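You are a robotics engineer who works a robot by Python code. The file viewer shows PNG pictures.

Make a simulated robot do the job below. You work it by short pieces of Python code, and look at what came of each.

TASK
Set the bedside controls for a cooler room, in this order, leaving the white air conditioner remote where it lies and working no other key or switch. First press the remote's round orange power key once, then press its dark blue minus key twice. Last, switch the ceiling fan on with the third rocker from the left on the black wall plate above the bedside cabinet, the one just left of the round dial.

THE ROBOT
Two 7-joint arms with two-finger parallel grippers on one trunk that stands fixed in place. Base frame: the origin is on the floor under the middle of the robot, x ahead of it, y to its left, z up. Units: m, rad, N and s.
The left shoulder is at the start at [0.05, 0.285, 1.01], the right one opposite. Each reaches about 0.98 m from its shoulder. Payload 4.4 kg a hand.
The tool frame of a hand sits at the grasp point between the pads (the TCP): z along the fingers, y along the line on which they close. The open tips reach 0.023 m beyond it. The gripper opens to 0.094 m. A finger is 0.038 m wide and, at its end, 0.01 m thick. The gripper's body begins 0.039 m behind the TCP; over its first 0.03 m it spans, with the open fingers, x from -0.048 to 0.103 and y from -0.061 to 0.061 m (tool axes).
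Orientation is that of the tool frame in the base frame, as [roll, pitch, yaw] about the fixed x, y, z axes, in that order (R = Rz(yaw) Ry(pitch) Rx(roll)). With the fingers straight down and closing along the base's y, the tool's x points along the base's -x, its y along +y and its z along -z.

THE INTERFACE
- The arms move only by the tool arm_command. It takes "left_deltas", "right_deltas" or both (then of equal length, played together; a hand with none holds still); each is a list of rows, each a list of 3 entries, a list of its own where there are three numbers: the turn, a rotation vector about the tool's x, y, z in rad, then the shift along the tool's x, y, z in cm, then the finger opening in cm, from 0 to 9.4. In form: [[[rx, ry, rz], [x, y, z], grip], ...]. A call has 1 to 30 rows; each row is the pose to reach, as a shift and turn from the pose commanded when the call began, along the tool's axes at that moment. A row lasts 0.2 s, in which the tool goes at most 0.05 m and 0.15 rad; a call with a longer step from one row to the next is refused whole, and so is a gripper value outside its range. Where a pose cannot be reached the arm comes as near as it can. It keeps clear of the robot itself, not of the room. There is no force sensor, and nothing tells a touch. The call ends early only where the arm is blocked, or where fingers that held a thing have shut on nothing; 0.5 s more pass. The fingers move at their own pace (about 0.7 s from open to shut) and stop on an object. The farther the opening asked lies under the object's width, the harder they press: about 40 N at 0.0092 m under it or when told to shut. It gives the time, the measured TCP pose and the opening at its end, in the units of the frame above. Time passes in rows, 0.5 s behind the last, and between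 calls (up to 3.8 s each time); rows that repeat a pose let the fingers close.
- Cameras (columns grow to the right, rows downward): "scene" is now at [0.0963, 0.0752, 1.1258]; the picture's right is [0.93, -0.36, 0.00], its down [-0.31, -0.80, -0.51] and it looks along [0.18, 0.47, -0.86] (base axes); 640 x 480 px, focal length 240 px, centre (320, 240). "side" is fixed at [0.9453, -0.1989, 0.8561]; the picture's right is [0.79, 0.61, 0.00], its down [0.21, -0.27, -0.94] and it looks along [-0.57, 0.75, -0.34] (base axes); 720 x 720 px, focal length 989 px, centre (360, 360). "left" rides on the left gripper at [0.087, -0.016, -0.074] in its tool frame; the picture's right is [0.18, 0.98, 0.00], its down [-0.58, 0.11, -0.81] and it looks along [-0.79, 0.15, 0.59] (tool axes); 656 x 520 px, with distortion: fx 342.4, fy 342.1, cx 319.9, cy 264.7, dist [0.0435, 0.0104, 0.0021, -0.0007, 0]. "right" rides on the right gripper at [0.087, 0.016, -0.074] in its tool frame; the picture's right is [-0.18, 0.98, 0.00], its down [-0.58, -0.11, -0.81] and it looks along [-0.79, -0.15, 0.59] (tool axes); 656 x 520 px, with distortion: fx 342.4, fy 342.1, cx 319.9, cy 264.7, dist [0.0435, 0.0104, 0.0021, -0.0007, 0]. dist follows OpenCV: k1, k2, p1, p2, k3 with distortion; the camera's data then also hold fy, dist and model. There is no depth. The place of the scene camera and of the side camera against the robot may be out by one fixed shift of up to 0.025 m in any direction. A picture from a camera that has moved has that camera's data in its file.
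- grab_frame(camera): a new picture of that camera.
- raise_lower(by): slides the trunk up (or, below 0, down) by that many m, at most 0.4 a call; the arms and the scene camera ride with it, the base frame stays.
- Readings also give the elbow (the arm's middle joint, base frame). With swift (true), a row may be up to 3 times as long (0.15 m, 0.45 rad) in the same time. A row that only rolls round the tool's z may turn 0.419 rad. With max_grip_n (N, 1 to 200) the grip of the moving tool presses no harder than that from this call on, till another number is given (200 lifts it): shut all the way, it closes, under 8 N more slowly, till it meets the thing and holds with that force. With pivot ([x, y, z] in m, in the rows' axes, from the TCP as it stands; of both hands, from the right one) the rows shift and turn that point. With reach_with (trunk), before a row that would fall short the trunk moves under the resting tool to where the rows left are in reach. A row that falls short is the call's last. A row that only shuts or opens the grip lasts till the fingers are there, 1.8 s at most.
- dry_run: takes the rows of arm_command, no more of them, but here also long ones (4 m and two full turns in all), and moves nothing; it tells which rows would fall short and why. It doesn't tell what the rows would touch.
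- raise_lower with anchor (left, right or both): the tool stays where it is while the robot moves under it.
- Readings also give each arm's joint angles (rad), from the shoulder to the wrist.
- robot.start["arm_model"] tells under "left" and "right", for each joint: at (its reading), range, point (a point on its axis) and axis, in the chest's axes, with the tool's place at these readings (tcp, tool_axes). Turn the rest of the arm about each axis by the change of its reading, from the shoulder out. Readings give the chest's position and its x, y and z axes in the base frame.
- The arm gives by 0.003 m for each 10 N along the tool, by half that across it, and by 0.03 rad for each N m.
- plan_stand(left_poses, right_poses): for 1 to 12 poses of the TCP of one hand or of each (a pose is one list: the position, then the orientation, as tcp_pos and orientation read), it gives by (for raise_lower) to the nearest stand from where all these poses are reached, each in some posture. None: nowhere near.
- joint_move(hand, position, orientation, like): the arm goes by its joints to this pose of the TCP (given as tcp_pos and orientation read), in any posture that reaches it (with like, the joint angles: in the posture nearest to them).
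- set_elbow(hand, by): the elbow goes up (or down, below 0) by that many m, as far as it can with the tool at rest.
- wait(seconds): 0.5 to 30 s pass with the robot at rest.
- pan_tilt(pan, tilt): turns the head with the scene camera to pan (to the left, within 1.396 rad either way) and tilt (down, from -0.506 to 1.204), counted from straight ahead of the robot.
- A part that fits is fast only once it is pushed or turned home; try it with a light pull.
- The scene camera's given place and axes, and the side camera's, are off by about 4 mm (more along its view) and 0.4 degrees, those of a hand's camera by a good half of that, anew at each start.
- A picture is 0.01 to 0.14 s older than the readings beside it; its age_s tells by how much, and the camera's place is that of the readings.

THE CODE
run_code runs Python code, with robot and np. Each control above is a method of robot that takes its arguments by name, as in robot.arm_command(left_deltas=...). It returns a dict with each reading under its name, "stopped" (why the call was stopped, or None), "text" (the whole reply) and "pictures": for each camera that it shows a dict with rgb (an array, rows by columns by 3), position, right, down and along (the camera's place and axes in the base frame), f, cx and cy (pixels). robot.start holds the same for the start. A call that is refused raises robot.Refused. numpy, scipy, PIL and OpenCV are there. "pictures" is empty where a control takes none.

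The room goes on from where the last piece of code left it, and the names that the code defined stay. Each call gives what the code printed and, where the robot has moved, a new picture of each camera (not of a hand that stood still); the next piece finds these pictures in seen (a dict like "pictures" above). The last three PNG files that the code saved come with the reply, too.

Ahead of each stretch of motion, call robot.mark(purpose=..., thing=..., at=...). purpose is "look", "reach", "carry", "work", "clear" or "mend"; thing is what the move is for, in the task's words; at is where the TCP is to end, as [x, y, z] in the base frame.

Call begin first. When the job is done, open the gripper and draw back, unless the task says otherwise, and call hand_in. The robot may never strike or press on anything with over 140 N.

Request:
begin()

```text
The code runs in /workdir/runs/start0.
time: 0.0
left_tcp_pos: [0.344, 0.453, 0.6911]
left_orientation: [-3.141, 0.0, -3.14]
left_finger_gap: 0.094
left_joint angles: [-0.38, 1.527, -0.086, 2.297, 1.218, -1.255, 0.777]
left_elbow: [0.0649, 0.7041, 0.9843]
right_tcp_pos: [0.5841, 0.0797, 0.7196]
right_orientation: [3.141, 0.0, -3.139]
right_finger_gap: 0.0942
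right_joint angles: [1.374, 0.084, -1.623, 1.377, -1.752, 1.468, -1.834]
right_elbow: [0.4645, -0.3018, 0.9276]
trunk travel left (down, up): [-0.09, 0.474]
chest position: [0.0004, 0.0005, 1.0097]
chest axes: [[1.0, 0.0004, 0.0], [-0.0004, 1.0, 0.0], [0.0, 0.0, 1.0]]
head pan, tilt: [1.203, 1.038]
at 0 s; pictures: scene, right, left, side
```

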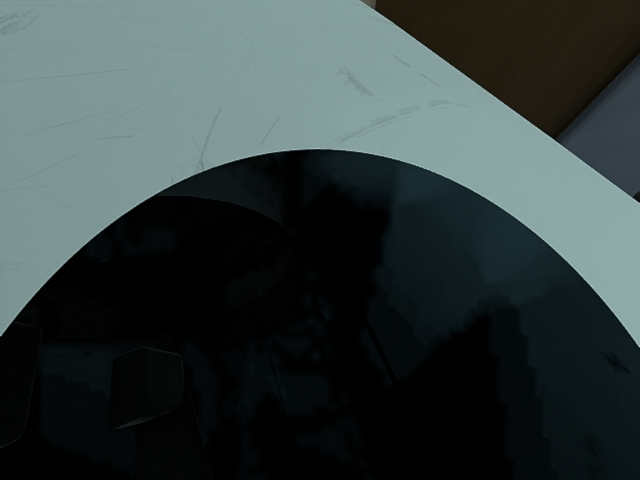

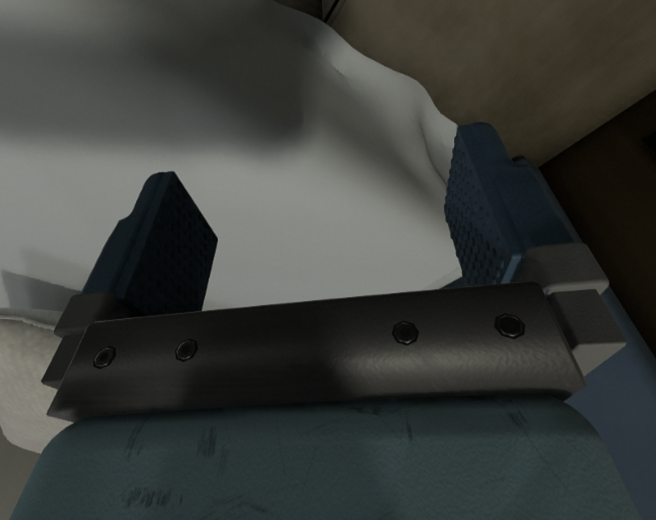

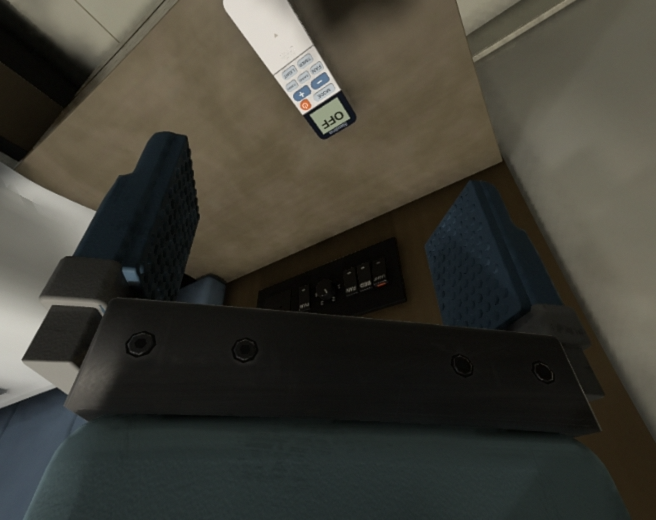

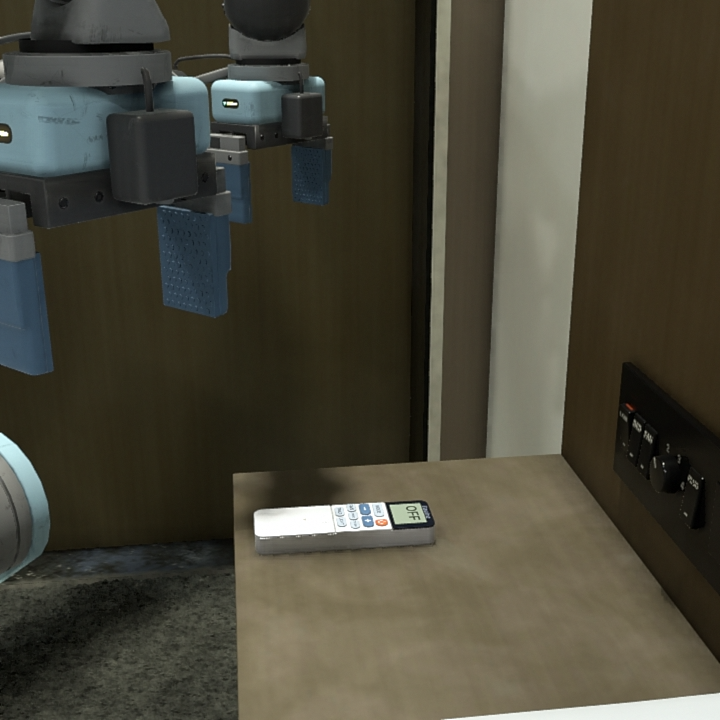

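```python
from PIL import Image
import cv2, os
print(os.getcwd())
S=robot.start
print(S.keys())
for k,v in S['pictures'].items():
    print(k,{a:(b if a!='rgb' else b.shape) for a,b in v.items()})
print(S['arm_model'])
def crop(p,box,s,name):
    im=Image.fromarray(p['rgb']).crop(box)
    im=im.resize((im.width*s,im.height*s),Image.BICUBIC); im.save(name)
crop(S['pictures']['left'],(210,0,380,150),6,'a.png')
crop(S['pictures']['side'],(240,480,450,570),5,'b.png')
crop(S['pictures']['side'],(600,350,720,600),4,'c.png')
```

```text
/workdir/runs/start0
dict_keys(['stopped', 'text', 'time', 'left_tcp_pos', 'left_orientation', 'left_finger_gap', 'left_joint angles', 'left_elbow', 'right_tcp_pos', 'right_orientation', 'right_finger_gap', 'right_joint angles', 'right_elbow', 'trunk travel left (down, up)', 'chest position', 'chest axes', 'head pan, tilt', 'pictures', 'arm_model'])
scene {'position': array([0.0963, 0.0752, 1.1258]), 'right': array([ 0.9332, -0.3592,  0.    ]), 'down': array([-0.3096, -0.8043, -0.5073]), 'along': array([ 0.1822,  0.4734, -0.8618]), 'f': 240.5, 'cx': 320.0, 'cy': 240.0, 'age_s': 0.077, 'rgb': (480, 640, 3)}
right {'position': array([0.4991, 0.0952, 0.7945]), 'right': array([0.1834, 0.983 , 0.0015]), 'down': array([ 0.5822, -0.1099,  0.8056]), 'along': array([ 0.7921, -0.1469, -0.5925]), 'f': 342.4, 'cx': 319.9, 'cy': 264.7, 'fy': 342.1, 'dist': array([ 0.0435,  0.0104,  0.0021, -0.0007,  0.    ]), 'model': 'radial', 'age_s': 0.089, 'rgb': (520, 656, 3)}
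left {'position': array([0.2569, 0.4386, 0.7659]), 'right': array([-1.842e-01,  9.829e-01,  3.000e-04]), 'down': array([0.5814, 0.1087, 0.8064]), 'along': array([ 0.7925,  0.1487, -0.5915]), 'f': 342.4, 'cx': 319.9, 'cy': 264.7, 'fy': 342.1, 'dist': array([ 0.0435,  0.0104,  0.0021, -0.0007,  0.    ]), 'model': 'radial', 'age_s': 0.086, 'rgb': (520, 656, 3)}
side {'position': array([ 0.9453, -0.1989,  0.8561]), 'right': array([0.7923, 0.6102, 0.    ]), 'down': array([ 0.2059, -0.2674, -0.9413]), 'along': array([-0.5744,  0.7458, -0.3375]), 'f': 989.1, 'cx': 360.0, 'cy': 360.0, 'age_s': 0.083, 'rgb': (720, 720, 3)}
{'left': {'at': [-0.38135, 1.52786, -0.0857, 2.29616, 1.21807, -1.25542, 0.77632], 'range': [[-1.15192, 2.96706], [-0.40143, 2.56563], [-2.56563, 2.56563], [0.03491, 2.51327], [-2.86234, 2.86234], [-2.00713, 2.00713], [-3.00197, 3.00197]], 'point': [[0.05, 0.2094, 0.0], [0.05, 0.285, 0.0], [0.048, 0.4109, -0.005], [0.0611, 0.7045, -0.0258], [0.1596, 0.6343, -0.0721], [0.3443, 0.4532, -0.1565], [0.3443, 0.4532, -0.2115]], 'axis': [[0.0, -1.0, 0.0], [0.9282, 0.0, -0.3721], [0.016, -0.9991, 0.0399], [-0.4498, -0.0428, -0.8921], [-0.6788, 0.6655, 0.3103], [-0.7001, -0.7141, 0.0001], [0.0003, -0.0001, 1.0]], 'slides': [False, False, False, False, False, False, False], 'tcp': [0.3442, 0.4532, -0.3185], 'tool_axes': [[-1.0, -0.0008, 0.0003], [-0.0008, 1.0, 0.0001], [-0.0003, 0.0001, -1.0]]}, 'right': {'at': [1.37357, 0.0836, -1.62228, 1.37637, -1.75144, 1.4673, -1.83486], 'range': [[-1.15192, 2.96706], [-0.40143, 2.56563], [-2.56563, 2.56563], [0.03491, 2.51327], [-2.86234, 2.86234], [-2.00713, 2.00713], [-3.00197, 3.00197]], 'point': [[0.05, -0.2094, 0.0], [0.05, -0.285, 0.0], [0.1731, -0.2955, -0.0246], [0.4618, -0.3001, -0.0834], [0.5139, -0.1827, -0.1002], [0.5844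, 0.0785, -0.1283], [0.5844, 0.0785, -0.1833]], 'axis': [[0.0, -1.0, 0.0], [-0.196, 0.0, -0.9806], [0.9772, -0.0834, -0.1953], [0.2, 0.0513, 0.9785], [0.2591, 0.9603, -0.1033], [-0.9655, 0.2605, 0.0], [0.0, 0.0, -1.0]], 'slides': [False, False, False, False, False, False, False], 'tcp': [0.5844, 0.0785, -0.2903], 'tool_axes': [[-1.0, -0.0006, 0.0], [-0.0006, 1.0, 0.0], [0.0, 0.0, -1.0]]}}
at 0 s; pictures: a.png, b.png, c.png
```

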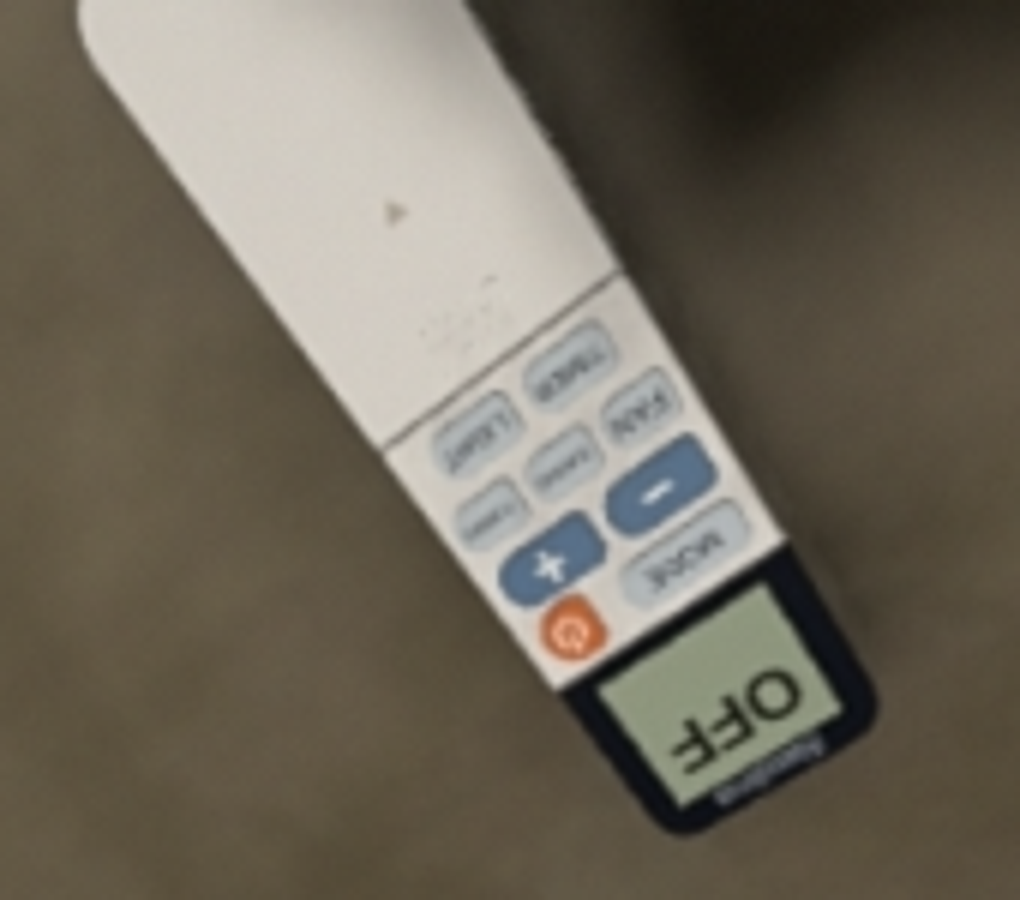

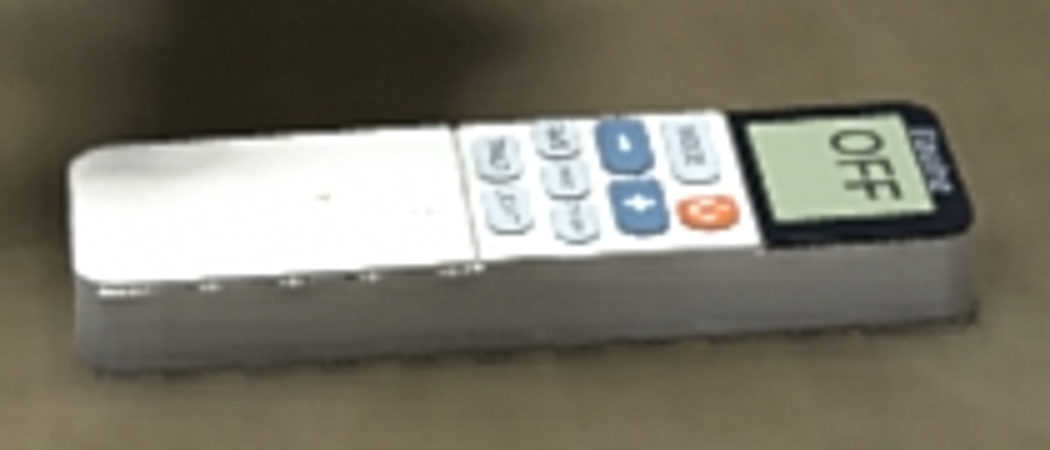

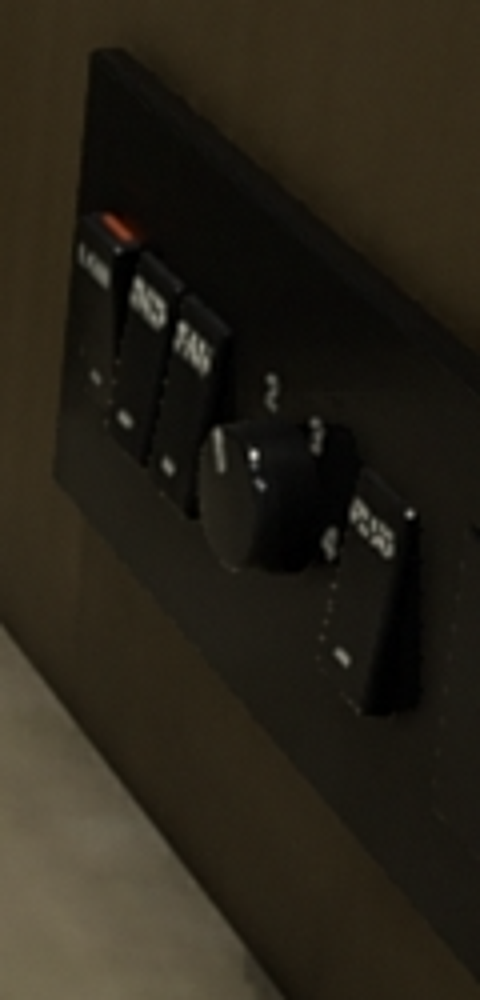

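```python
from scipy.spatial.transform import Rotation as Rot
def ray(p,u,v):
    if 'dist' in p:
        K=np.array([[p['f'],0,p['cx']],[0,p['fy'],p['cy']],[0,0,1]])
        x,y=cv2.undistortPoints(np.array([[[u,v]]],float),K,np.array(p['dist'],float))[0,0]
    else:
        x,y=(u-p['cx'])/p['f'],(v-p['cy'])/p['f']
    d=x*np.array(p['right'])+y*np.array(p['down'])+np.array(p['along'])
    return np.array(p['position'],float),d/np.linalg.norm(d)
def proj(p,X):
    X=np.atleast_2d(X)-p['position']
    c=np.stack([X@p['right'],X@p['down'],X@p['along']],1)
    if 'dist' in p:
        K=np.array([[p['f'],0,p['cx']],[0,p['fy'],p['cy']],[0,0,1]])
        return cv2.projectPoints(c,np.zeros(3),np.zeros(3),K,np.array(p['dist'],float))[0][:,0]
    return np.stack([p['cx']+p['f']*c[:,0]/c[:,2],p['cy']+p['f']*c[:,1]/c[:,2]],1)
def tri(*rs):
    A=np.zeros((3,3));b=np.zeros(3)
    for o,d in rs:
        M=np.eye(3)-np.outer(d,d);A+=M;b+=M@o
    X=np.linalg.solve(A,b)
    return X,[np.linalg.norm(np.cross(X-o,d)) for o,d in rs]
L0=S['pictures']['left'];D0=S['pictures']['side']
def c2(box,s,x,y): return box[0]+(x+.5)/s-.5,box[1]+(y+.5)/s-.5
print('power',tri(ray(L0,*c2((210,0),6,573,629)),ray(D0,*c2((240,480),5,708,209))))
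print('minus',tri(ray(L0,*c2((210,0),6,657,491)),ray(D0,*c2((240,480),5,626,143))))
def crop(p,box,s,name,gain=1,gamma=1):
    a=(np.clip((p['rgb']/255.*gain),0,1)**gamma*255).astype(np.uint8)
    im=Image.fromarray(a).crop(box)
    im=im.resize((im.width*s,im.height*s),Image.BICUBIC); im.save(name)
crop(L0,(250,230,420,320),6,'a.png',1.5,.7)
crop(D0,(0,0,360,400),3,'b.png',1.2,.8)
```

```text
power (array([0.45902287, 0.46148952, 0.40065704]), [np.float64(0.0023479323456191917), np.float64(0.0023479323456191783)])
minus (array([0.43187193, 0.47200131, 0.40127604]), [np.float64(0.0021762970404596025), np.float64(0.0021762970404594862)])
at 0 s; pictures: a.png, b.png
```

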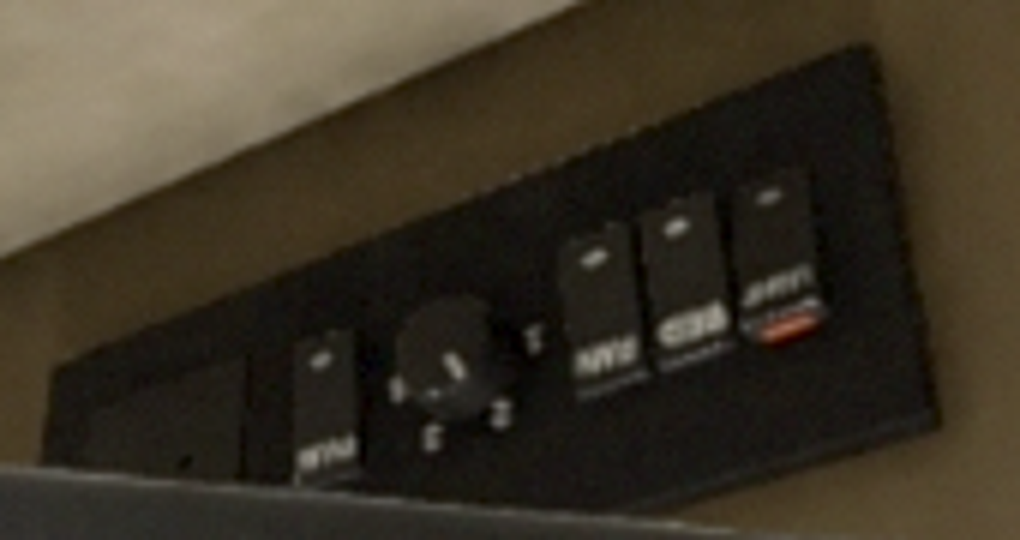

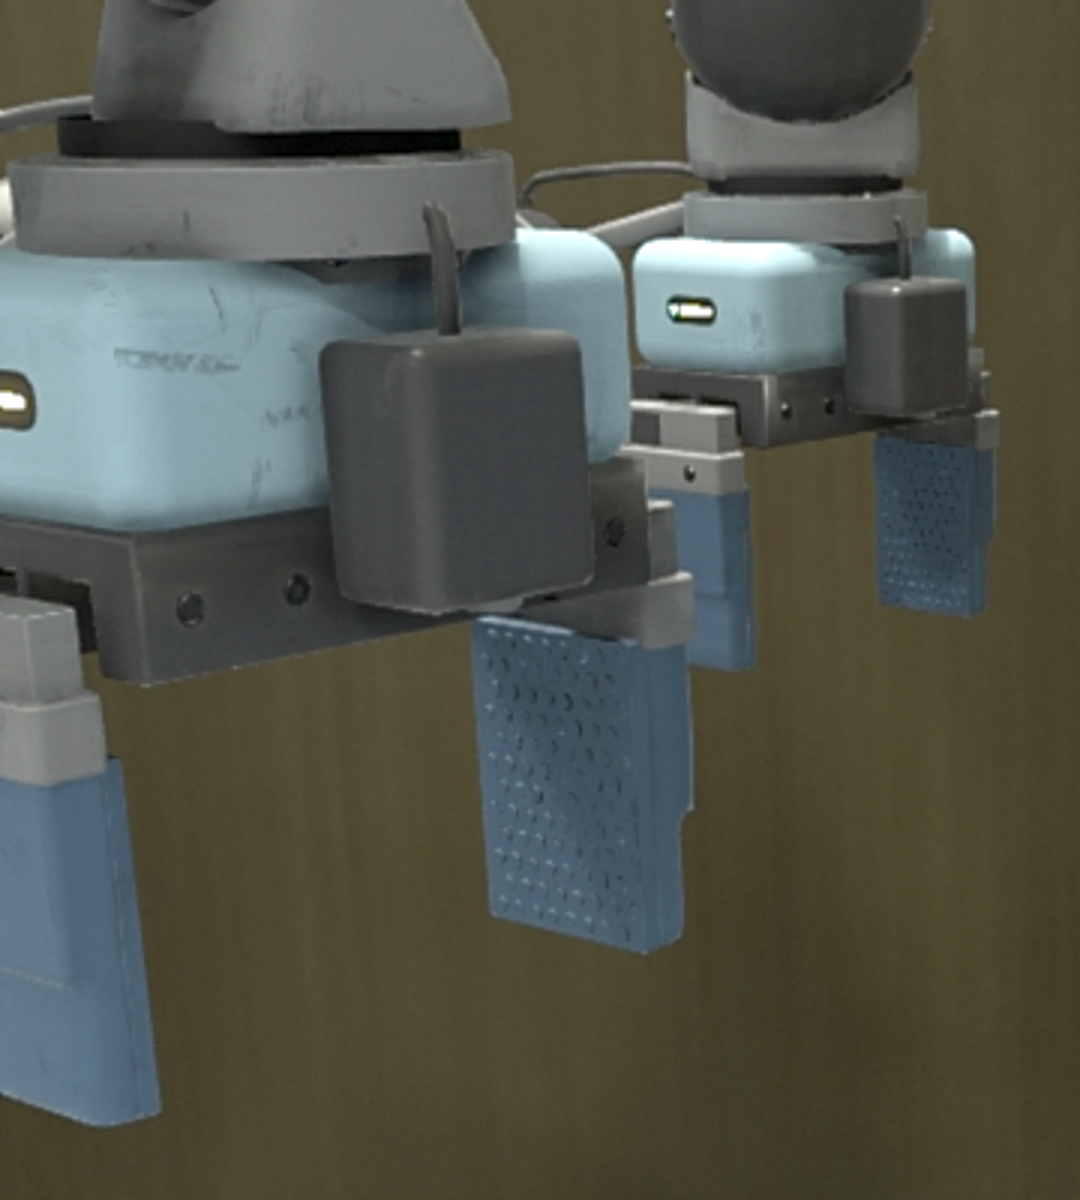

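```python
robot.mark(purpose="look",thing="bedside cabinet with the remote and the wall plate",at=list(S['left_tcp_pos']))
r=robot.pan_tilt(pan=0.55,tilt=0.72)
print(r['text'])
```

```text
time: 1.4
left_tcp_pos: [0.3442, 0.4529, 0.6911]
left_orientation: [-3.141, 0.0, -3.14]
left_finger_gap: 0.094
left_joint angles: [-0.38, 1.527, -0.086, 2.297, 1.218, -1.255, 0.777]
left_elbow: [0.0649, 0.7041, 0.9843]
right_tcp_pos: [0.5841, 0.0795, 0.7195]
right_orientation: [3.141, 0.0, -3.139]
right_finger_gap: 0.0942
right_joint angles: [1.374, 0.084, -1.623, 1.377, -1.752, 1.468, -1.836]
right_elbow: [0.4645, -0.3018, 0.9276]
trunk travel left (down, up): [-0.09, 0.474]
chest position: [0.0004, 0.0005, 1.0097]
chest axes: [[1.0, 0.0, 0.0], [0.0, 1.0, 0.0], [0.0, 0.0, 1.0]]
head pan, tilt: [0.552, 0.721]
at 1 s; pictures: scene, side
```

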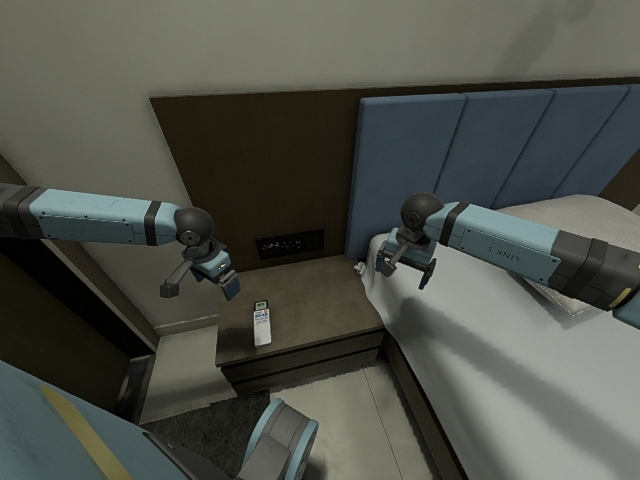

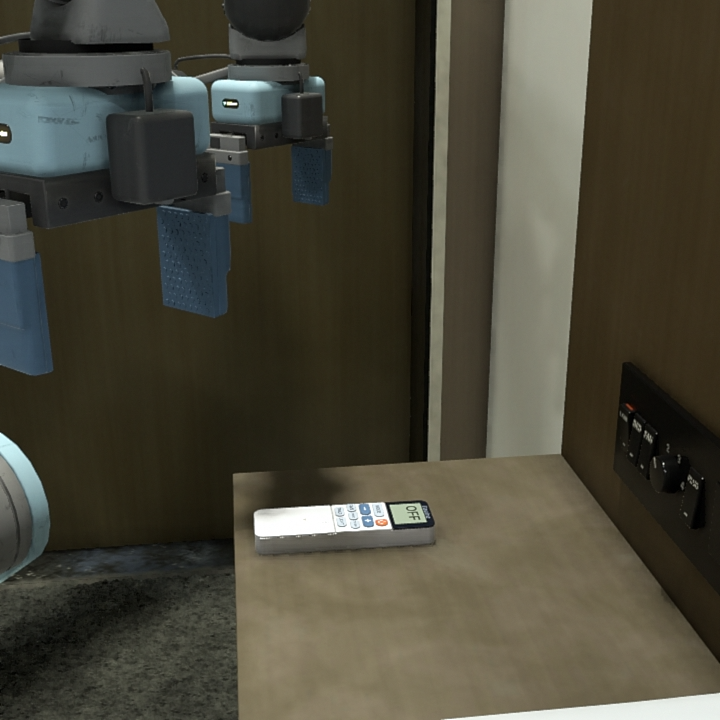

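```python
def avg(cam,n=6):
    ps=[robot.grab_frame(camera=cam)['pictures'][cam] for i in range(n)]
    p=dict(ps[-1]); p['rgb']=np.mean([q['rgb'] for q in ps],0).round().astype(np.uint8); return p
D1=avg('side');L1=avg('left');C1=avg('scene')
print(L1['position'],L0['position'])
def pose(r,h='left'): return np.array(r[h+'_tcp_pos']),Rot.from_euler('xyz',r[h+'_orientation']).as_matrix()
from PIL import ImageDraw
def over(p,box,s,name,pts,gain=1,gamma=1):
    a=(np.clip((p['rgb']/255.*gain),0,1)**gamma*255).astype(np.uint8)
    im=Image.fromarray(a).crop(box); im=im.resize((im.width*s,im.height*s),Image.BICUBIC)
    d=ImageDraw.Draw(im)
    if len(pts):
      for u,v in proj(p,np.array(pts)):
        x=(u-box[0]+.5)*s-.5;y=(v-box[1]+.5)*s-.5
        d.line([x-4,y,x+4,y],fill='red');d.line([x,y-4,x,y+4],fill='red')
    im.save(name)
def tips(r,h='left'):
    t,R=pose(r,h);g=r[h+'_finger_gap']/2
    return [t+R@np.array([x,s*(g+y),.023]) for s in(1,-1) for x in(.019,-.019) for y in(0,.01)]
over(D1,(140,270,260,340),8,'a.png',tips(r,'right'),1.3,.8)
over(D1,(210,160,350,240),8,'b.png',tips(r,'left'),1.3,.8)
over(L1,(60,100,580,360),2,'c.png',tips(r,'left'),1.5,.7)
```

```text
[0.2571 0.4385 0.7659] [0.2569 0.4386 0.7659]
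at 1 s; pictures: a.png, b.png, c.png
```

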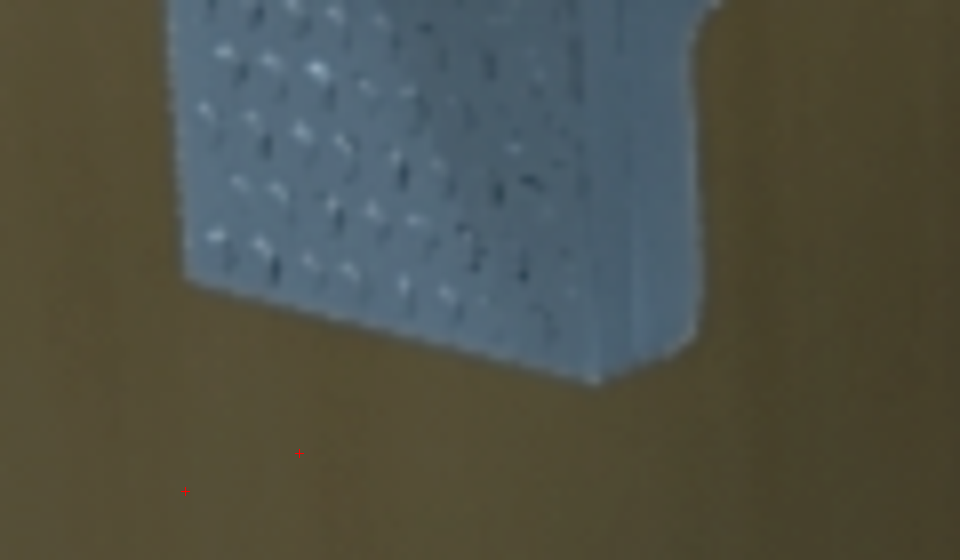

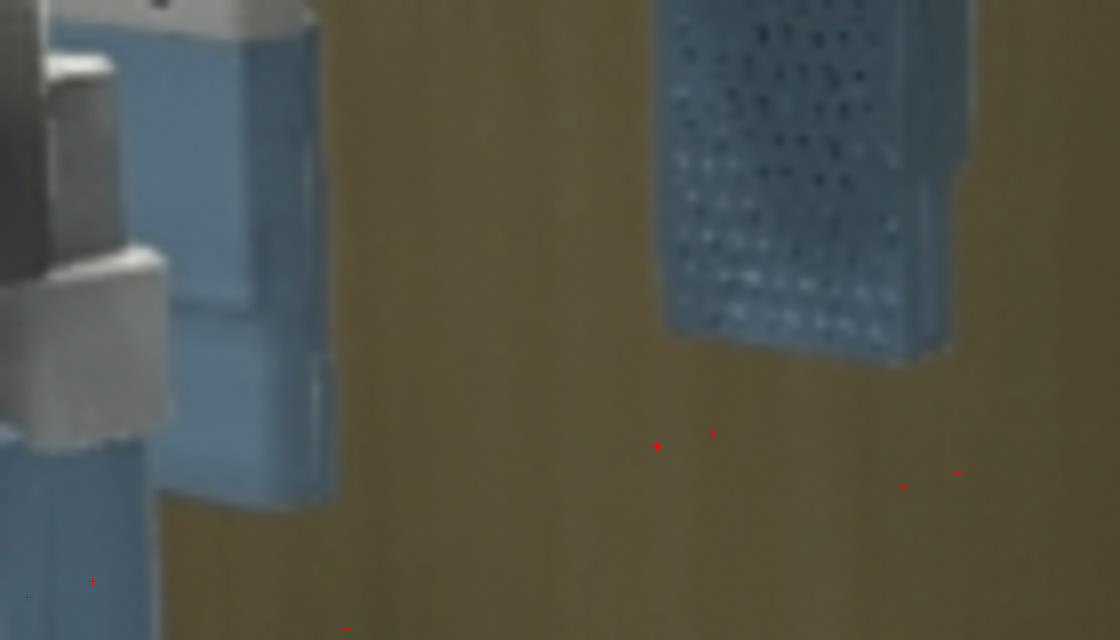

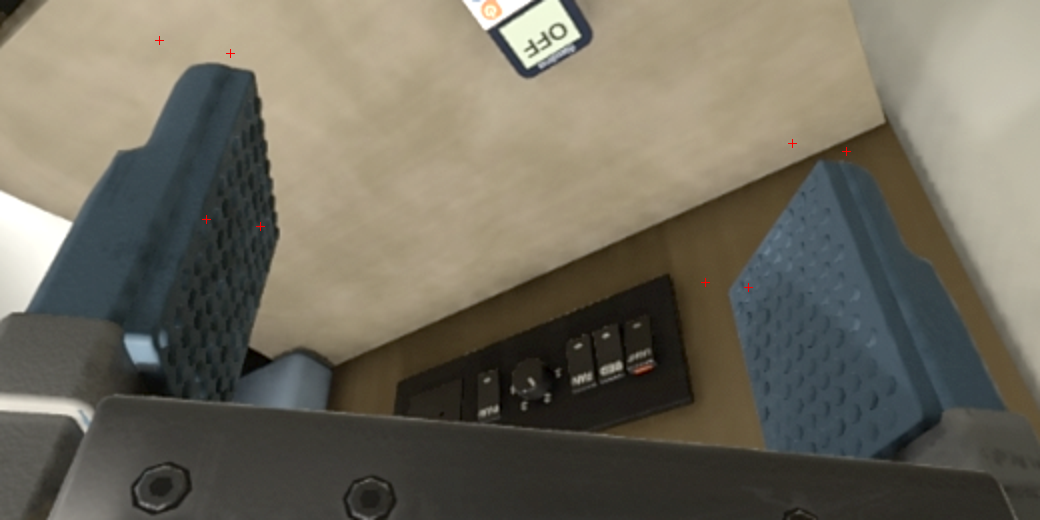

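```python
def tiles(items,name,half=12,s=14,cols=4,gain=1.5,gamma=.7):
    # items: (p,u,v)
    W=(2*half+1)*s; rows=(len(items)+cols-1)//cols
    out=Image.new('RGB',(W*cols,W*rows))
    for i,(p,u,v) in enumerate(items):
        a=(np.clip((p['rgb']/255.*gain),0,1)**gamma*255).astype(np.uint8)
        M=np.array([[1/s,0,u-(W-1)/2/s],[0,1/s,v-(W-1)/2/s]])
        t=Image.fromarray(cv2.warpAffine(a,M,(W,W),flags=cv2.INTER_CUBIC|cv2.WARP_INVERSE_MAP))
        d=ImageDraw.Draw(t);c=(W-1)/2
        for k in range(-half,half+1):
            d.line([c+k*s,0,c+k*s,6 if k%5 else 12],fill='yellow');d.line([0,c+k*s,6 if k%5 else 12,c+k*s],fill='yellow')
        d.line([c-6,c,c+6,c],fill='red');d.line([c,c-6,c,c+6],fill='red')
        d.text((16,16),f"{i}: {u:.1f},{v:.1f}",fill='lime'); d.rectangle([0,0,W-1,W-1],outline='white')
        out.paste(t,((i%cols)*W,(i//cols)*W))
    out.save(name)
tiles([(L1,186.5,135),(L1,199,215),(L1,470.5,180),(L1,425,246)],'a.png')
tiles([(D1,162.7,304.3),(D1,214.3,317.7),(D1,293,200.7),(D1,322.5,205.4),(D1,52.5,371.5),(D1,251.3,222)],'b.png')
crop(L1,(0,100,330,440),4,'c.png',1.8,.7)
```

```text
at 1 s; pictures: a.png, b.png, c.png
```

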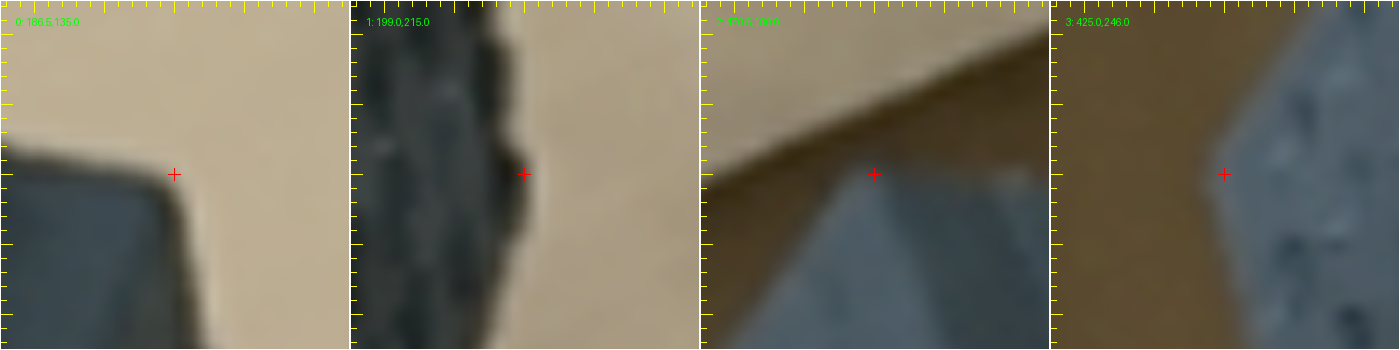

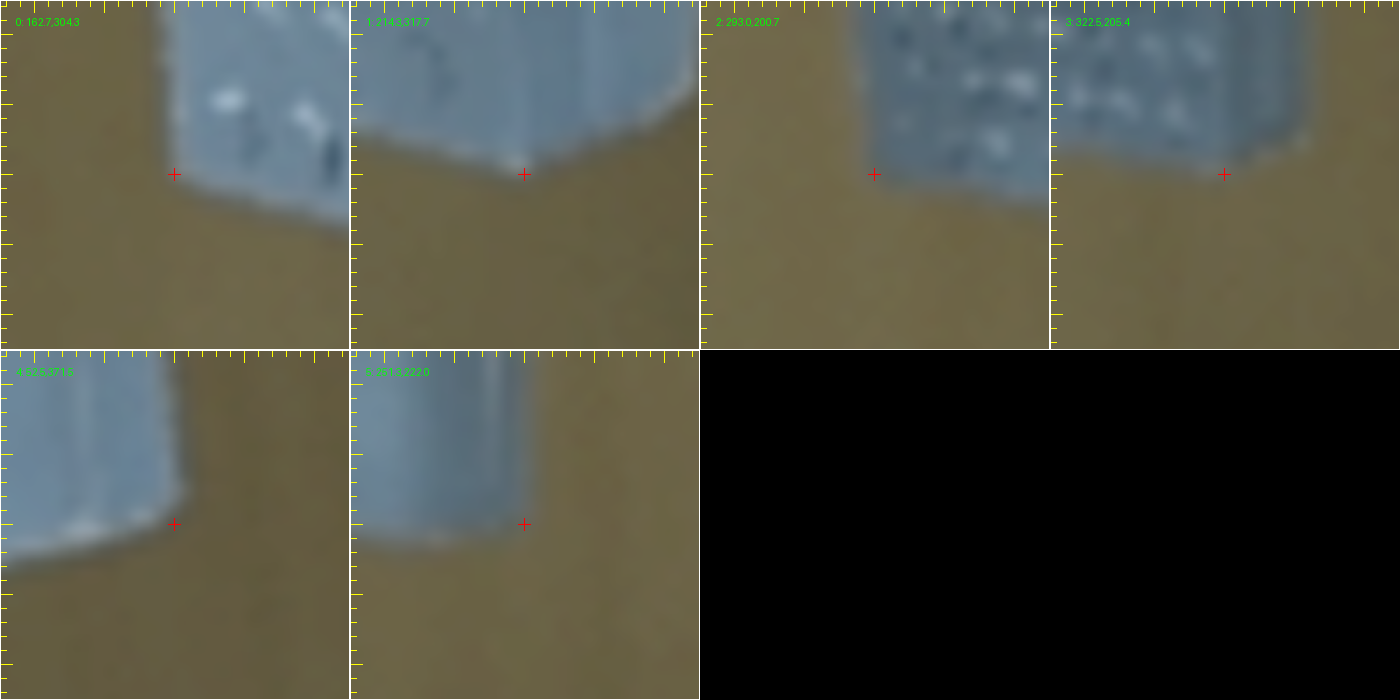

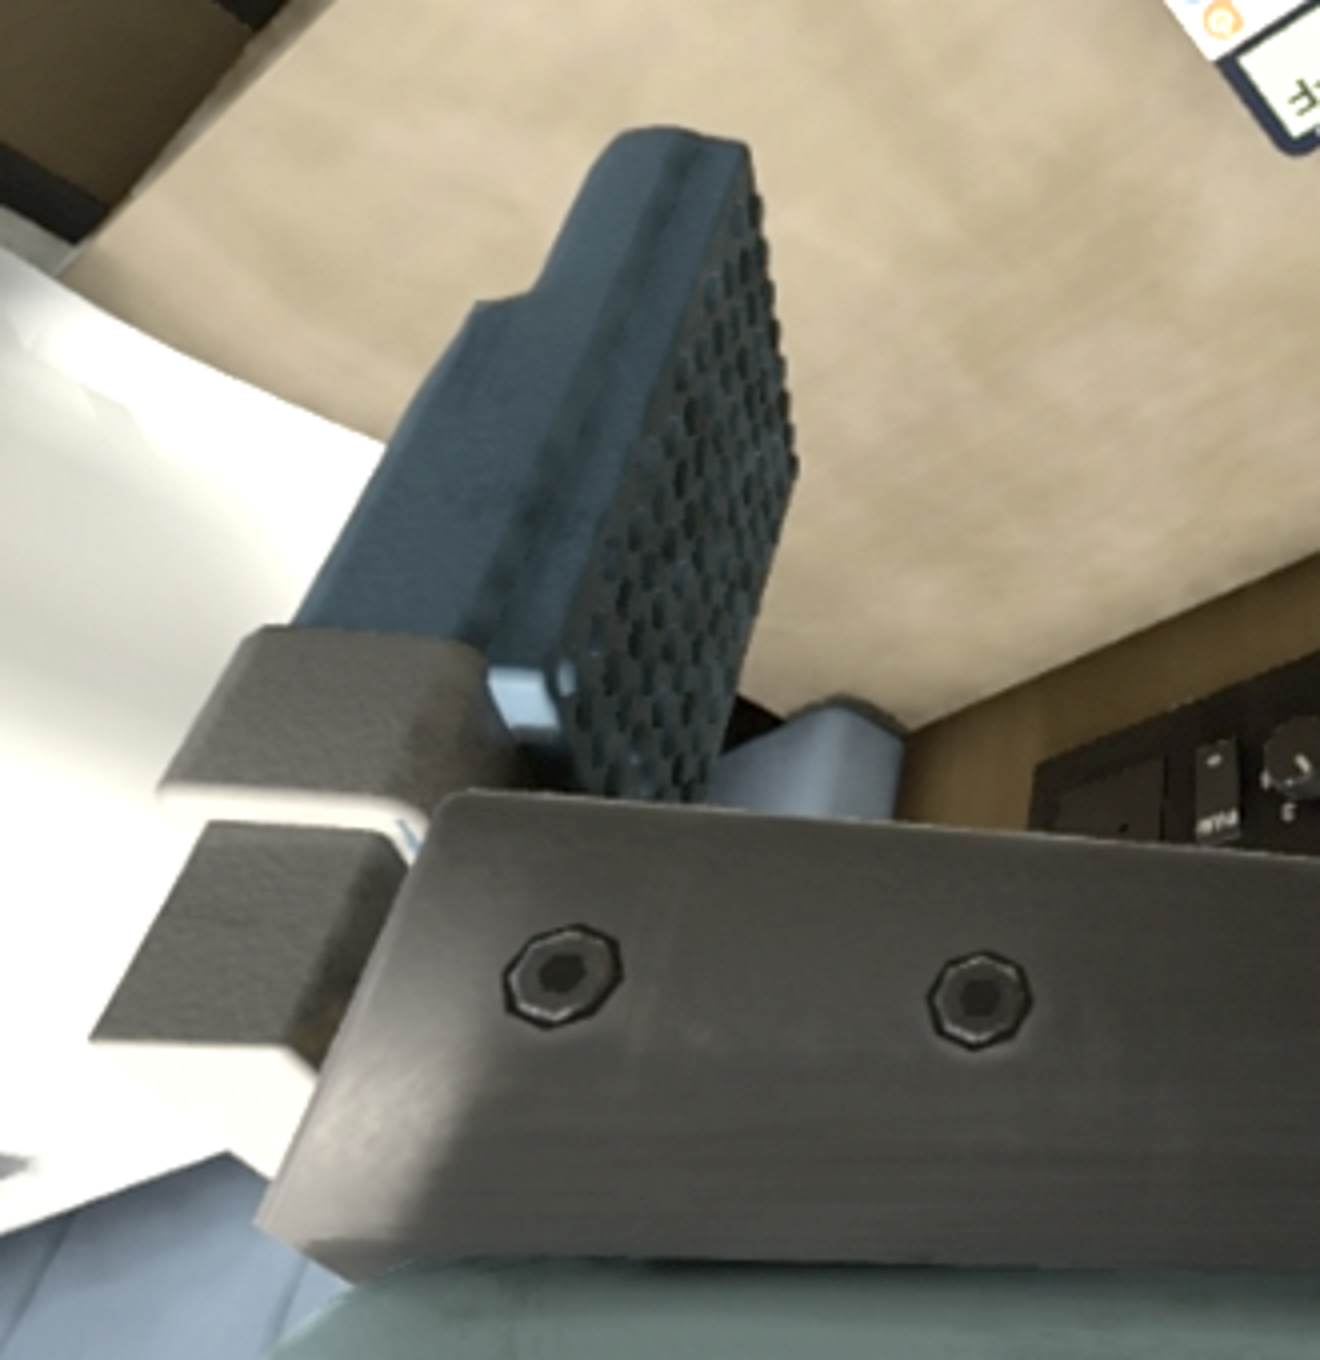

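```python
fL={'power':c2((210,0),6,573,629),'minus':c2((210,0),6,657,491),'plus':c2((210,0),6,550,567),'tri':c2((210,0),6,395,212),
 'lcd_ml':c2((210,0),6,762,579),'lcd_mr':c2((210,0),6,598,685),'lcd_tl':c2((210,0),6,843,711),'lcd_tr':c2((210,0),6,681,810),
 'fan_d':c2((250,230),6,594,258),'bed_d':c2((250,230),6,677,226),'lamp_d':c2((250,230),6,768,196),'plug_d':c2((250,230),6,321,358),
 'fan_t':c2((250,230),6,608,359),'red':c2((250,230),6,788,328),'pl_tl':c2((250,230),6,940,425),'cab_bl':(502,162),'dial':c2((250,230),6,455,366)}
fD={'power':c2((240,480),5,708,209),'minus':c2((240,480),5,626,143),'plus':c2((240,480),5,640,203),'tri':c2((240,480),5,323,197),
 'lcd_ml':c2((240,480),5,748,123),'lcd_mr':c2((240,480),5,779,222),'lcd_tl':c2((240,480),5,903,114),'lcd_tr':c2((240,480),5,938,211),
 'fan_d':c2((600,350),4,168,466),'bed_d':c2((600,350),4,125,418),'lamp_d':c2((600,350),4,96,377),'plug_d':c2((600,350),4,342,657),
 'fan_t':c2((600,350),4,194,346),'red':c2((600,350),4,118,228),'pl_tl':c2((600,350),4,95,50),'cab_bl':(561,454),'dial':c2((600,350),4,220,450)}
tiles([(L1,*fL[k]) for k in fL],'a.png',half=8,s=14,cols=6,gain=1.1,gamma=.7)
tiles([(D1,*fD[k]) for k in fD],'b.png',half=8,s=14,cols=6,gain=1.0,gamma=.7)
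print(list(fL))
```

```text
['power', 'minus', 'plus', 'tri', 'lcd_ml', 'lcd_mr', 'lcd_tl', 'lcd_tr', 'fan_d', 'bed_d', 'lamp_d', 'plug_d', 'fan_t', 'red', 'pl_tl', 'cab_bl', 'dial']
at 1 s; pictures: a.png, b.png
```

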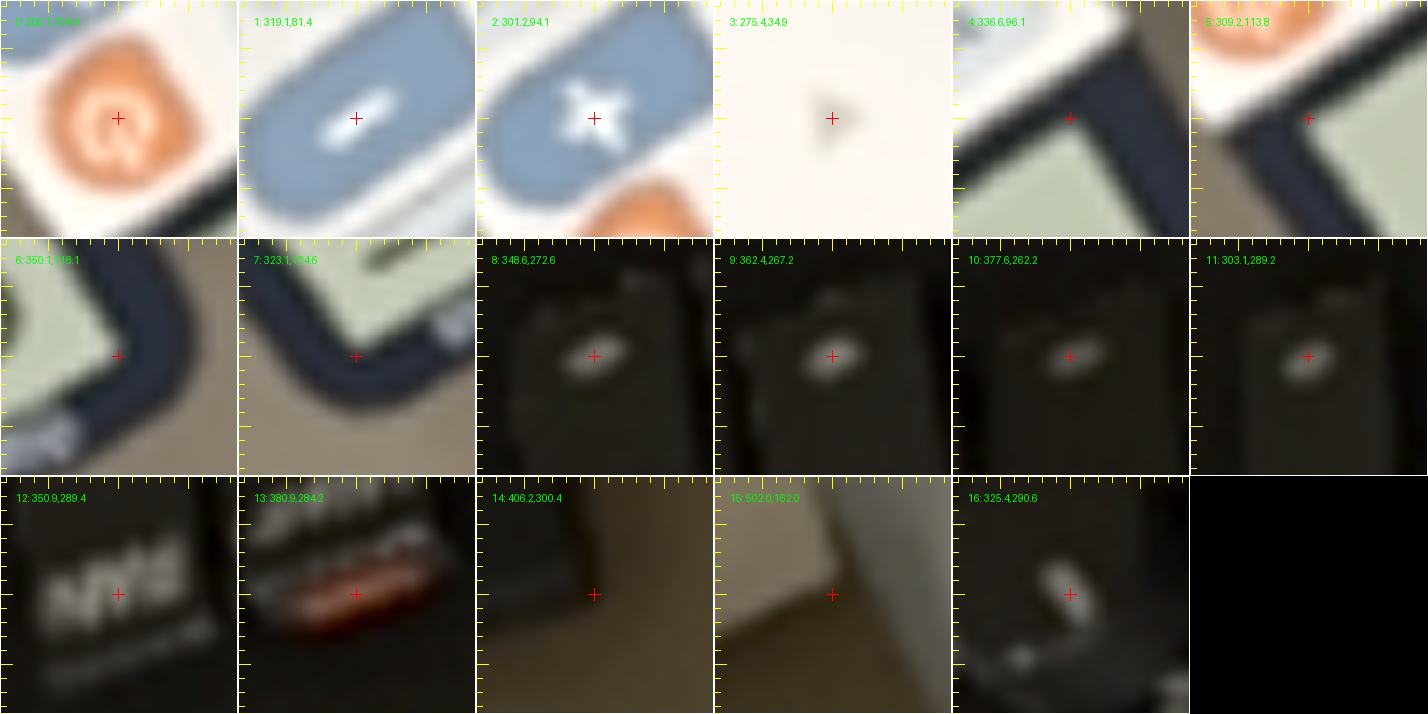

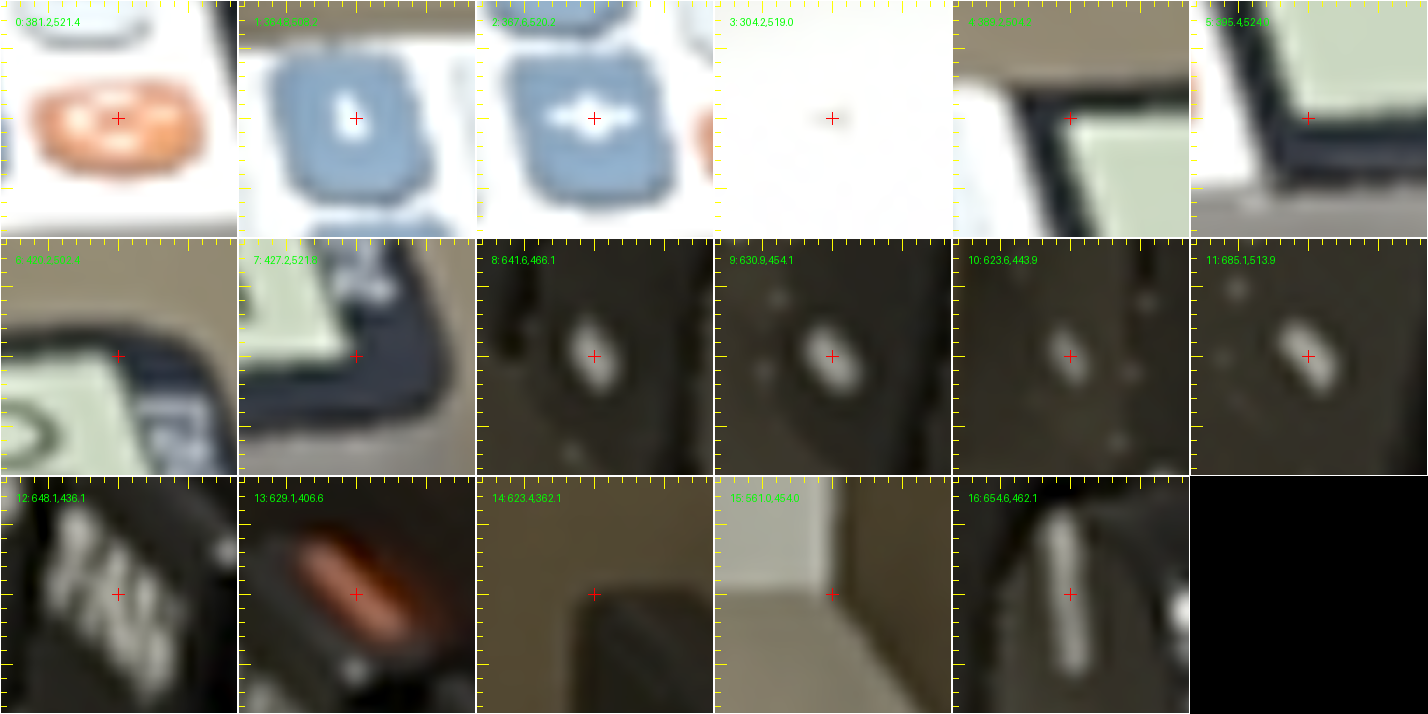

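```python
from scipy.optimize import least_squares
def adj(d,k,du,dv): d[k]=(d[k][0]+du,d[k][1]+dv)
adj(fL,'power',-.4,.3);adj(fL,'lcd_ml',.2,.4);adj(fL,'cab_bl',.8,-.8);adj(fL,'lcd_tl',.3,0)
adj(fD,'power',-.3,0);adj(fD,'minus',-.4,-.1);adj(fD,'plus',-.2,-.2);adj(fD,'lcd_ml',-.6,0);adj(fD,'lcd_mr',-.8,0);adj(fD,'lcd_tl',-.3,-.2);adj(fD,'lcd_tr',-.3,0);adj(fD,'fan_t',-.3,.6);adj(fD,'dial',-.2,-.2)
del fL['pl_tl'],fD['pl_tl']
def corr(p,c,R=None):
    # c: rotvec(3), shift(3), in frame R (tool) or base
    R=np.eye(3) if R is None else R
    Q=Rot.from_rotvec(R@c[:3]).as_matrix(); q=dict(p)
    q['position']=p['position']+R@c[3:]
    for k in('right','down','along'): q[k]=Q@p[k]
    return q
r1=r
Lviews=[(L1,pose(r1)[1],fL)]
# finger observations: (cam, pic, reading, hand, sx, sy, uv, sigma)
fing=[('L',L1,r1,'left',1,-1,(186.6,135),1),('L',L1,r1,'left',-1,-1,(199,217),2.5),('L',L1,r1,'left',1,1,(469.5,179.2),1),('L',L1,r1,'left',-1,1,(423.5,245.7),1),
('D',D1,r1,'right',1,1,(162.6,304.6),.7),('D',D1,r1,'right',-1,1,(214.3,317.8),.7),('D',D1,r1,'left',1,1,(292.7,201),.5),('D',D1,r1,'left',-1,1,(322.5,205.6),.5),('D',D1,r1,'right',-1,-1,(53.3,371.3),.7),('D',D1,r1,'left',-1,-1,(251.8,222),.5)]
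def fit(verbose=True):
    global cL,cD,geo,P
    keys=sorted({k for _,_,f in Lviews for k in f if (k in fD)+sum(k in g for _,_,g in Lviews)>=2})
    X0=[tri(*([ray(p,*f[k]) for p,_,f in Lviews if k in f]+([ray(D1,*fD[k])] if k in fD else [])))[0] for k in keys]
    def res(x,show=False):
        cL,cD,g=x[:6],x[6:12],x[12:15];X=dict(zip(keys,x[15:].reshape(-1,3)))
        o=[cL[:3]/.004,cL[3:]/.003,cD[:3]/.007,cD[3:]/.015,g/.0006]
        Dc=corr(D1,cD)
        for p,R,f in Lviews:
            ks=[k for k in f if k in X]
            e=proj(corr(p,cL,R),np.array([X[k] for k in ks]))-np.array([f[k] for k in ks]);o.append(e.ravel()/.5)
            if show: print('L',dict(zip(ks,e.round(1).tolist())))
        ks=[k for k in fD if k in X]
        e=proj(Dc,np.array([X[k] for k in ks]))-np.array([fD[k] for k in ks]);o.append(e.ravel()/.5)
        if show: print('D',dict(zip(ks,e.round(1).tolist())))
        for c,p,rr,h,sx,sy,uv,sg in fing:
            t,R=pose(rr,h);Y=t+R@np.array([sx*(.019+g[0]),sy*(rr[h+'_finger_gap']/2+g[1]),.023+g[2]])
            e=proj(corr(p,cL,R) if c=='L' else Dc,Y)[0]-uv;o.append(e/sg)
            if show: print(c,h,sx,sy,e.round(1))
        return np.concatenate(o)
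    s=least_squares(res,np.r_[np.zeros(15),np.ravel(X0)],x_scale=.001)
    cL,cD,geo=s.x[:6],s.x[6:12],s.x[12:15];P=dict(zip(keys,s.x[15:].reshape(-1,3)))
    sd=np.sqrt(np.diag(np.linalg.inv(s.jac.T@s.jac)))
    if verbose:
        res(s.x,True);print('cL',cL.round(4),'cD',cD.round(4),'geo',geo.round(4),'cost',s.cost)
        for i,k in enumerate(keys): print(k,P[k].round(4),(sd[15+3*i:18+3*i]*1000).round(1))
np.set_printoptions(suppress=True,precision=4)
fit()
```

```text
L {'power': [0.1, 0.1], 'minus': [0.0, 0.1], 'plus': [-0.1, -0.1], 'tri': [-0.1, -0.1], 'lcd_ml': [-0.0, -0.0], 'lcd_mr': [0.0, 0.1], 'lcd_tl': [0.1, 0.1], 'lcd_tr': [-0.1, -0.1], 'fan_d': [0.0, 0.1], 'bed_d': [0.1, 0.3], 'lamp_d': [0.1, 0.3], 'plug_d': [0.1, 0.2], 'fan_t': [-0.2, -0.4], 'red': [0.0, 0.0], 'cab_bl': [-0.1, -0.1], 'dial': [0.0, 0.1]}
D {'power': [-0.1, 0.0], 'minus': [-0.1, 0.0], 'plus': [0.1, -0.0], 'tri': [0.2, -0.0], 'lcd_ml': [0.0, -0.0], 'lcd_mr': [-0.1, 0.0], 'lcd_tl': [-0.1, 0.0], 'lcd_tr': [0.1, -0.1], 'fan_d': [-0.0, 0.0], 'bed_d': [-0.1, 0.1], 'lamp_d': [-0.1, 0.2], 'plug_d': [-0.1, 0.1], 'fan_t': [0.2, -0.2], 'red': [-0.0, 0.0], 'cab_bl': [0.1, -0.1], 'dial': [-0.0, 0.0]}
L left 1 -1 [ 0.2 -0.4]
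L left -1 -1 [0.1 0.9]
L left 1 1 [-0.4  0. ]
L left -1 1 [-0.1 -0.1]
D right 1 1 [0.4 0.3]
D right -1 1 [-0.  -0.3]
D left 1 1 [-0.4 -0.1]
D left -1 1 [ 0.2 -0.3]
D right -1 -1 [-0.2 -0. ]
D left -1 -1 [0.2 0.3]
cL [-0.0001 -0.0038 -0.0007  0.0005 -0.0043  0.0025] cD [-0.0026  0.0057 -0.0011 -0.0005  0.     -0.0155] geo [-0.0004  0.0003 -0.0001] cost 6.2675162069114085
bed_d [0.6497 0.5722 0.4687] [1.7 1.6 1.5]
cab_bl [0.5066 0.7365 0.3674] [1.3 2.3 2. ]
dial [0.6885 0.5239 0.4908] [1.9 1.5 1.4]
fan_d [0.6666 0.5554 0.4686] [1.8 1.6 1.5]
fan_t [0.6688 0.5578 0.496 ] [1.7 1.6 1.4]
lamp_d [0.6349 0.5908 0.4677] [1.6 1.6 1.5]
lcd_ml [0.4475 0.4889 0.3905] [1.1 1.1 1.6]
lcd_mr [0.4734 0.4626 0.3894] [1.2 1.1 1.6]
lcd_tl [0.4692 0.5102 0.3905] [1.2 1.2 1.7]
lcd_tr [0.4958 0.483  0.3901] [1.3 1.2 1.6]
minus [0.4349 0.4669 0.3917] [1.1 1.  1.6]
plug_d [0.727  0.495  0.4684] [2.1 1.7 1.5]
plus [0.4514 0.4501 0.3918] [1.2 1.  1.6]
power [0.4627 0.4557 0.3915] [1.2 1.1 1.6]
red [0.6364 0.5922 0.5041] [1.6 1.6 1.4]
tri [0.4016 0.4183 0.3904] [1.  1.  1.6]
at 1 s; pictures: none, as the robot has not moved
```

```python
up=np.array([0,0,1.])
def fl(psi): return np.array([np.cos(psi),np.sin(psi),0]),np.array([-np.sin(psi),np.cos(psi),0])
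d=(P['lcd_tl']+P['lcd_tr'])/2-P['tri'];psiR=np.arctan2(d[1],d[0]);print(np.degrees(psiR))
fR,lR=fl(psiR)
def rect(p,O,ex,ey,xr,yr,s,name,gain=1,gamma=1,step=5):
    xs=np.arange(xr[0],xr[1],1/s);ys=np.arange(yr[1],yr[0],-1/s)
    X,Y=np.meshgrid(xs,ys);W=O+X[...,None]*ex/1000+Y[...,None]*ey/1000
    uv=proj(p,W.reshape(-1,3)).reshape(*X.shape,2).astype(np.float32)
    a=(np.clip((p['rgb']/255.*gain),0,1)**gamma*255).astype(np.uint8)
    im=Image.fromarray(cv2.remap(a,uv[...,0],uv[...,1],cv2.INTER_CUBIC));dr=ImageDraw.Draw(im)
    for x in range(xr[0],xr[1],step):
        dr.text(((x-xr[0])*s+2,2),str(x),fill='lime')
        for y in range(yr[0],yr[1],step):
            u,v=(x-xr[0])*s,(yr[1]-y)*s;dr.ellipse([u-1,v-1,u+1,v+1],fill='red')
    for y in range(yr[0],yr[1],step): dr.text((2,(yr[1]-y)*s),str(y),fill='lime')
    im.save(name)
L1c=corr(L1,cL,pose(r1)[1])
rect(L1c,P['power'],-lR,fR,(-50,25),(-50,20),12,'a.png')
d=P['bed_d']-P['plug_d'];psiW=np.arctan2(d[1],d[0])-np.pi/2;fW,lW=fl(psiW);print(np.degrees(psiW))
rect(L1c,P['fan_d']+.002*fW,-lW,up,(-100,110),(-40,70),6,'b.png',1.6,.6,10)
def ori(psi,th):
    f,l=fl(psi);return np.stack([-np.cos(th)*f-np.sin(th)*up,l,np.sin(th)*f-np.cos(th)*up],1)
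def rows(cur,poses,g=0):
    t,R=cur
    return [[Rot.from_matrix(R.T@Q).as_rotvec().tolist(),(100*R.T@(p-t)).tolist(),g] for p,Q in poses]
def interp(a,b,n,bulge=np.zeros(3)):
    w=Rot.from_matrix(a[1].T@b[1]).as_rotvec();o=[]
    for i in range(1,n+1):
        s=i/n;s=s*s*(3-2*s)
        o.append((a[0]+(b[0]-a[0])*s+bulge*4*s*(1-s),a[1]@Rot.from_rotvec(w*s).as_matrix()))
    return o
E=np.array([.0187,0,.023])
Rk=ori(psiR,np.radians(26))
hover=(P['power']-.004*lR-.001*fR+.018*up-Rk@E,Rk)
rw=rows(pose(r1),interp(pose(r1),hover,11))
print(hover[0]);print(robot.dry_run(left_deltas=rw)['text'])
Rw=ori(psiW,np.radians(50));Ew=np.array([-.0187,0,.023])
print(robot.dry_run(left_deltas=rows(pose(r1),[hover,(P['fan_d']-Rw@Ew,Rw)]))['text'])
```

```text
44.060762696834146
45.02298830080499
[0.4696 0.4568 0.4384]
every row is in reach
every row is in reach
at 1 s; pictures: scene, side, a.png, b.png
```

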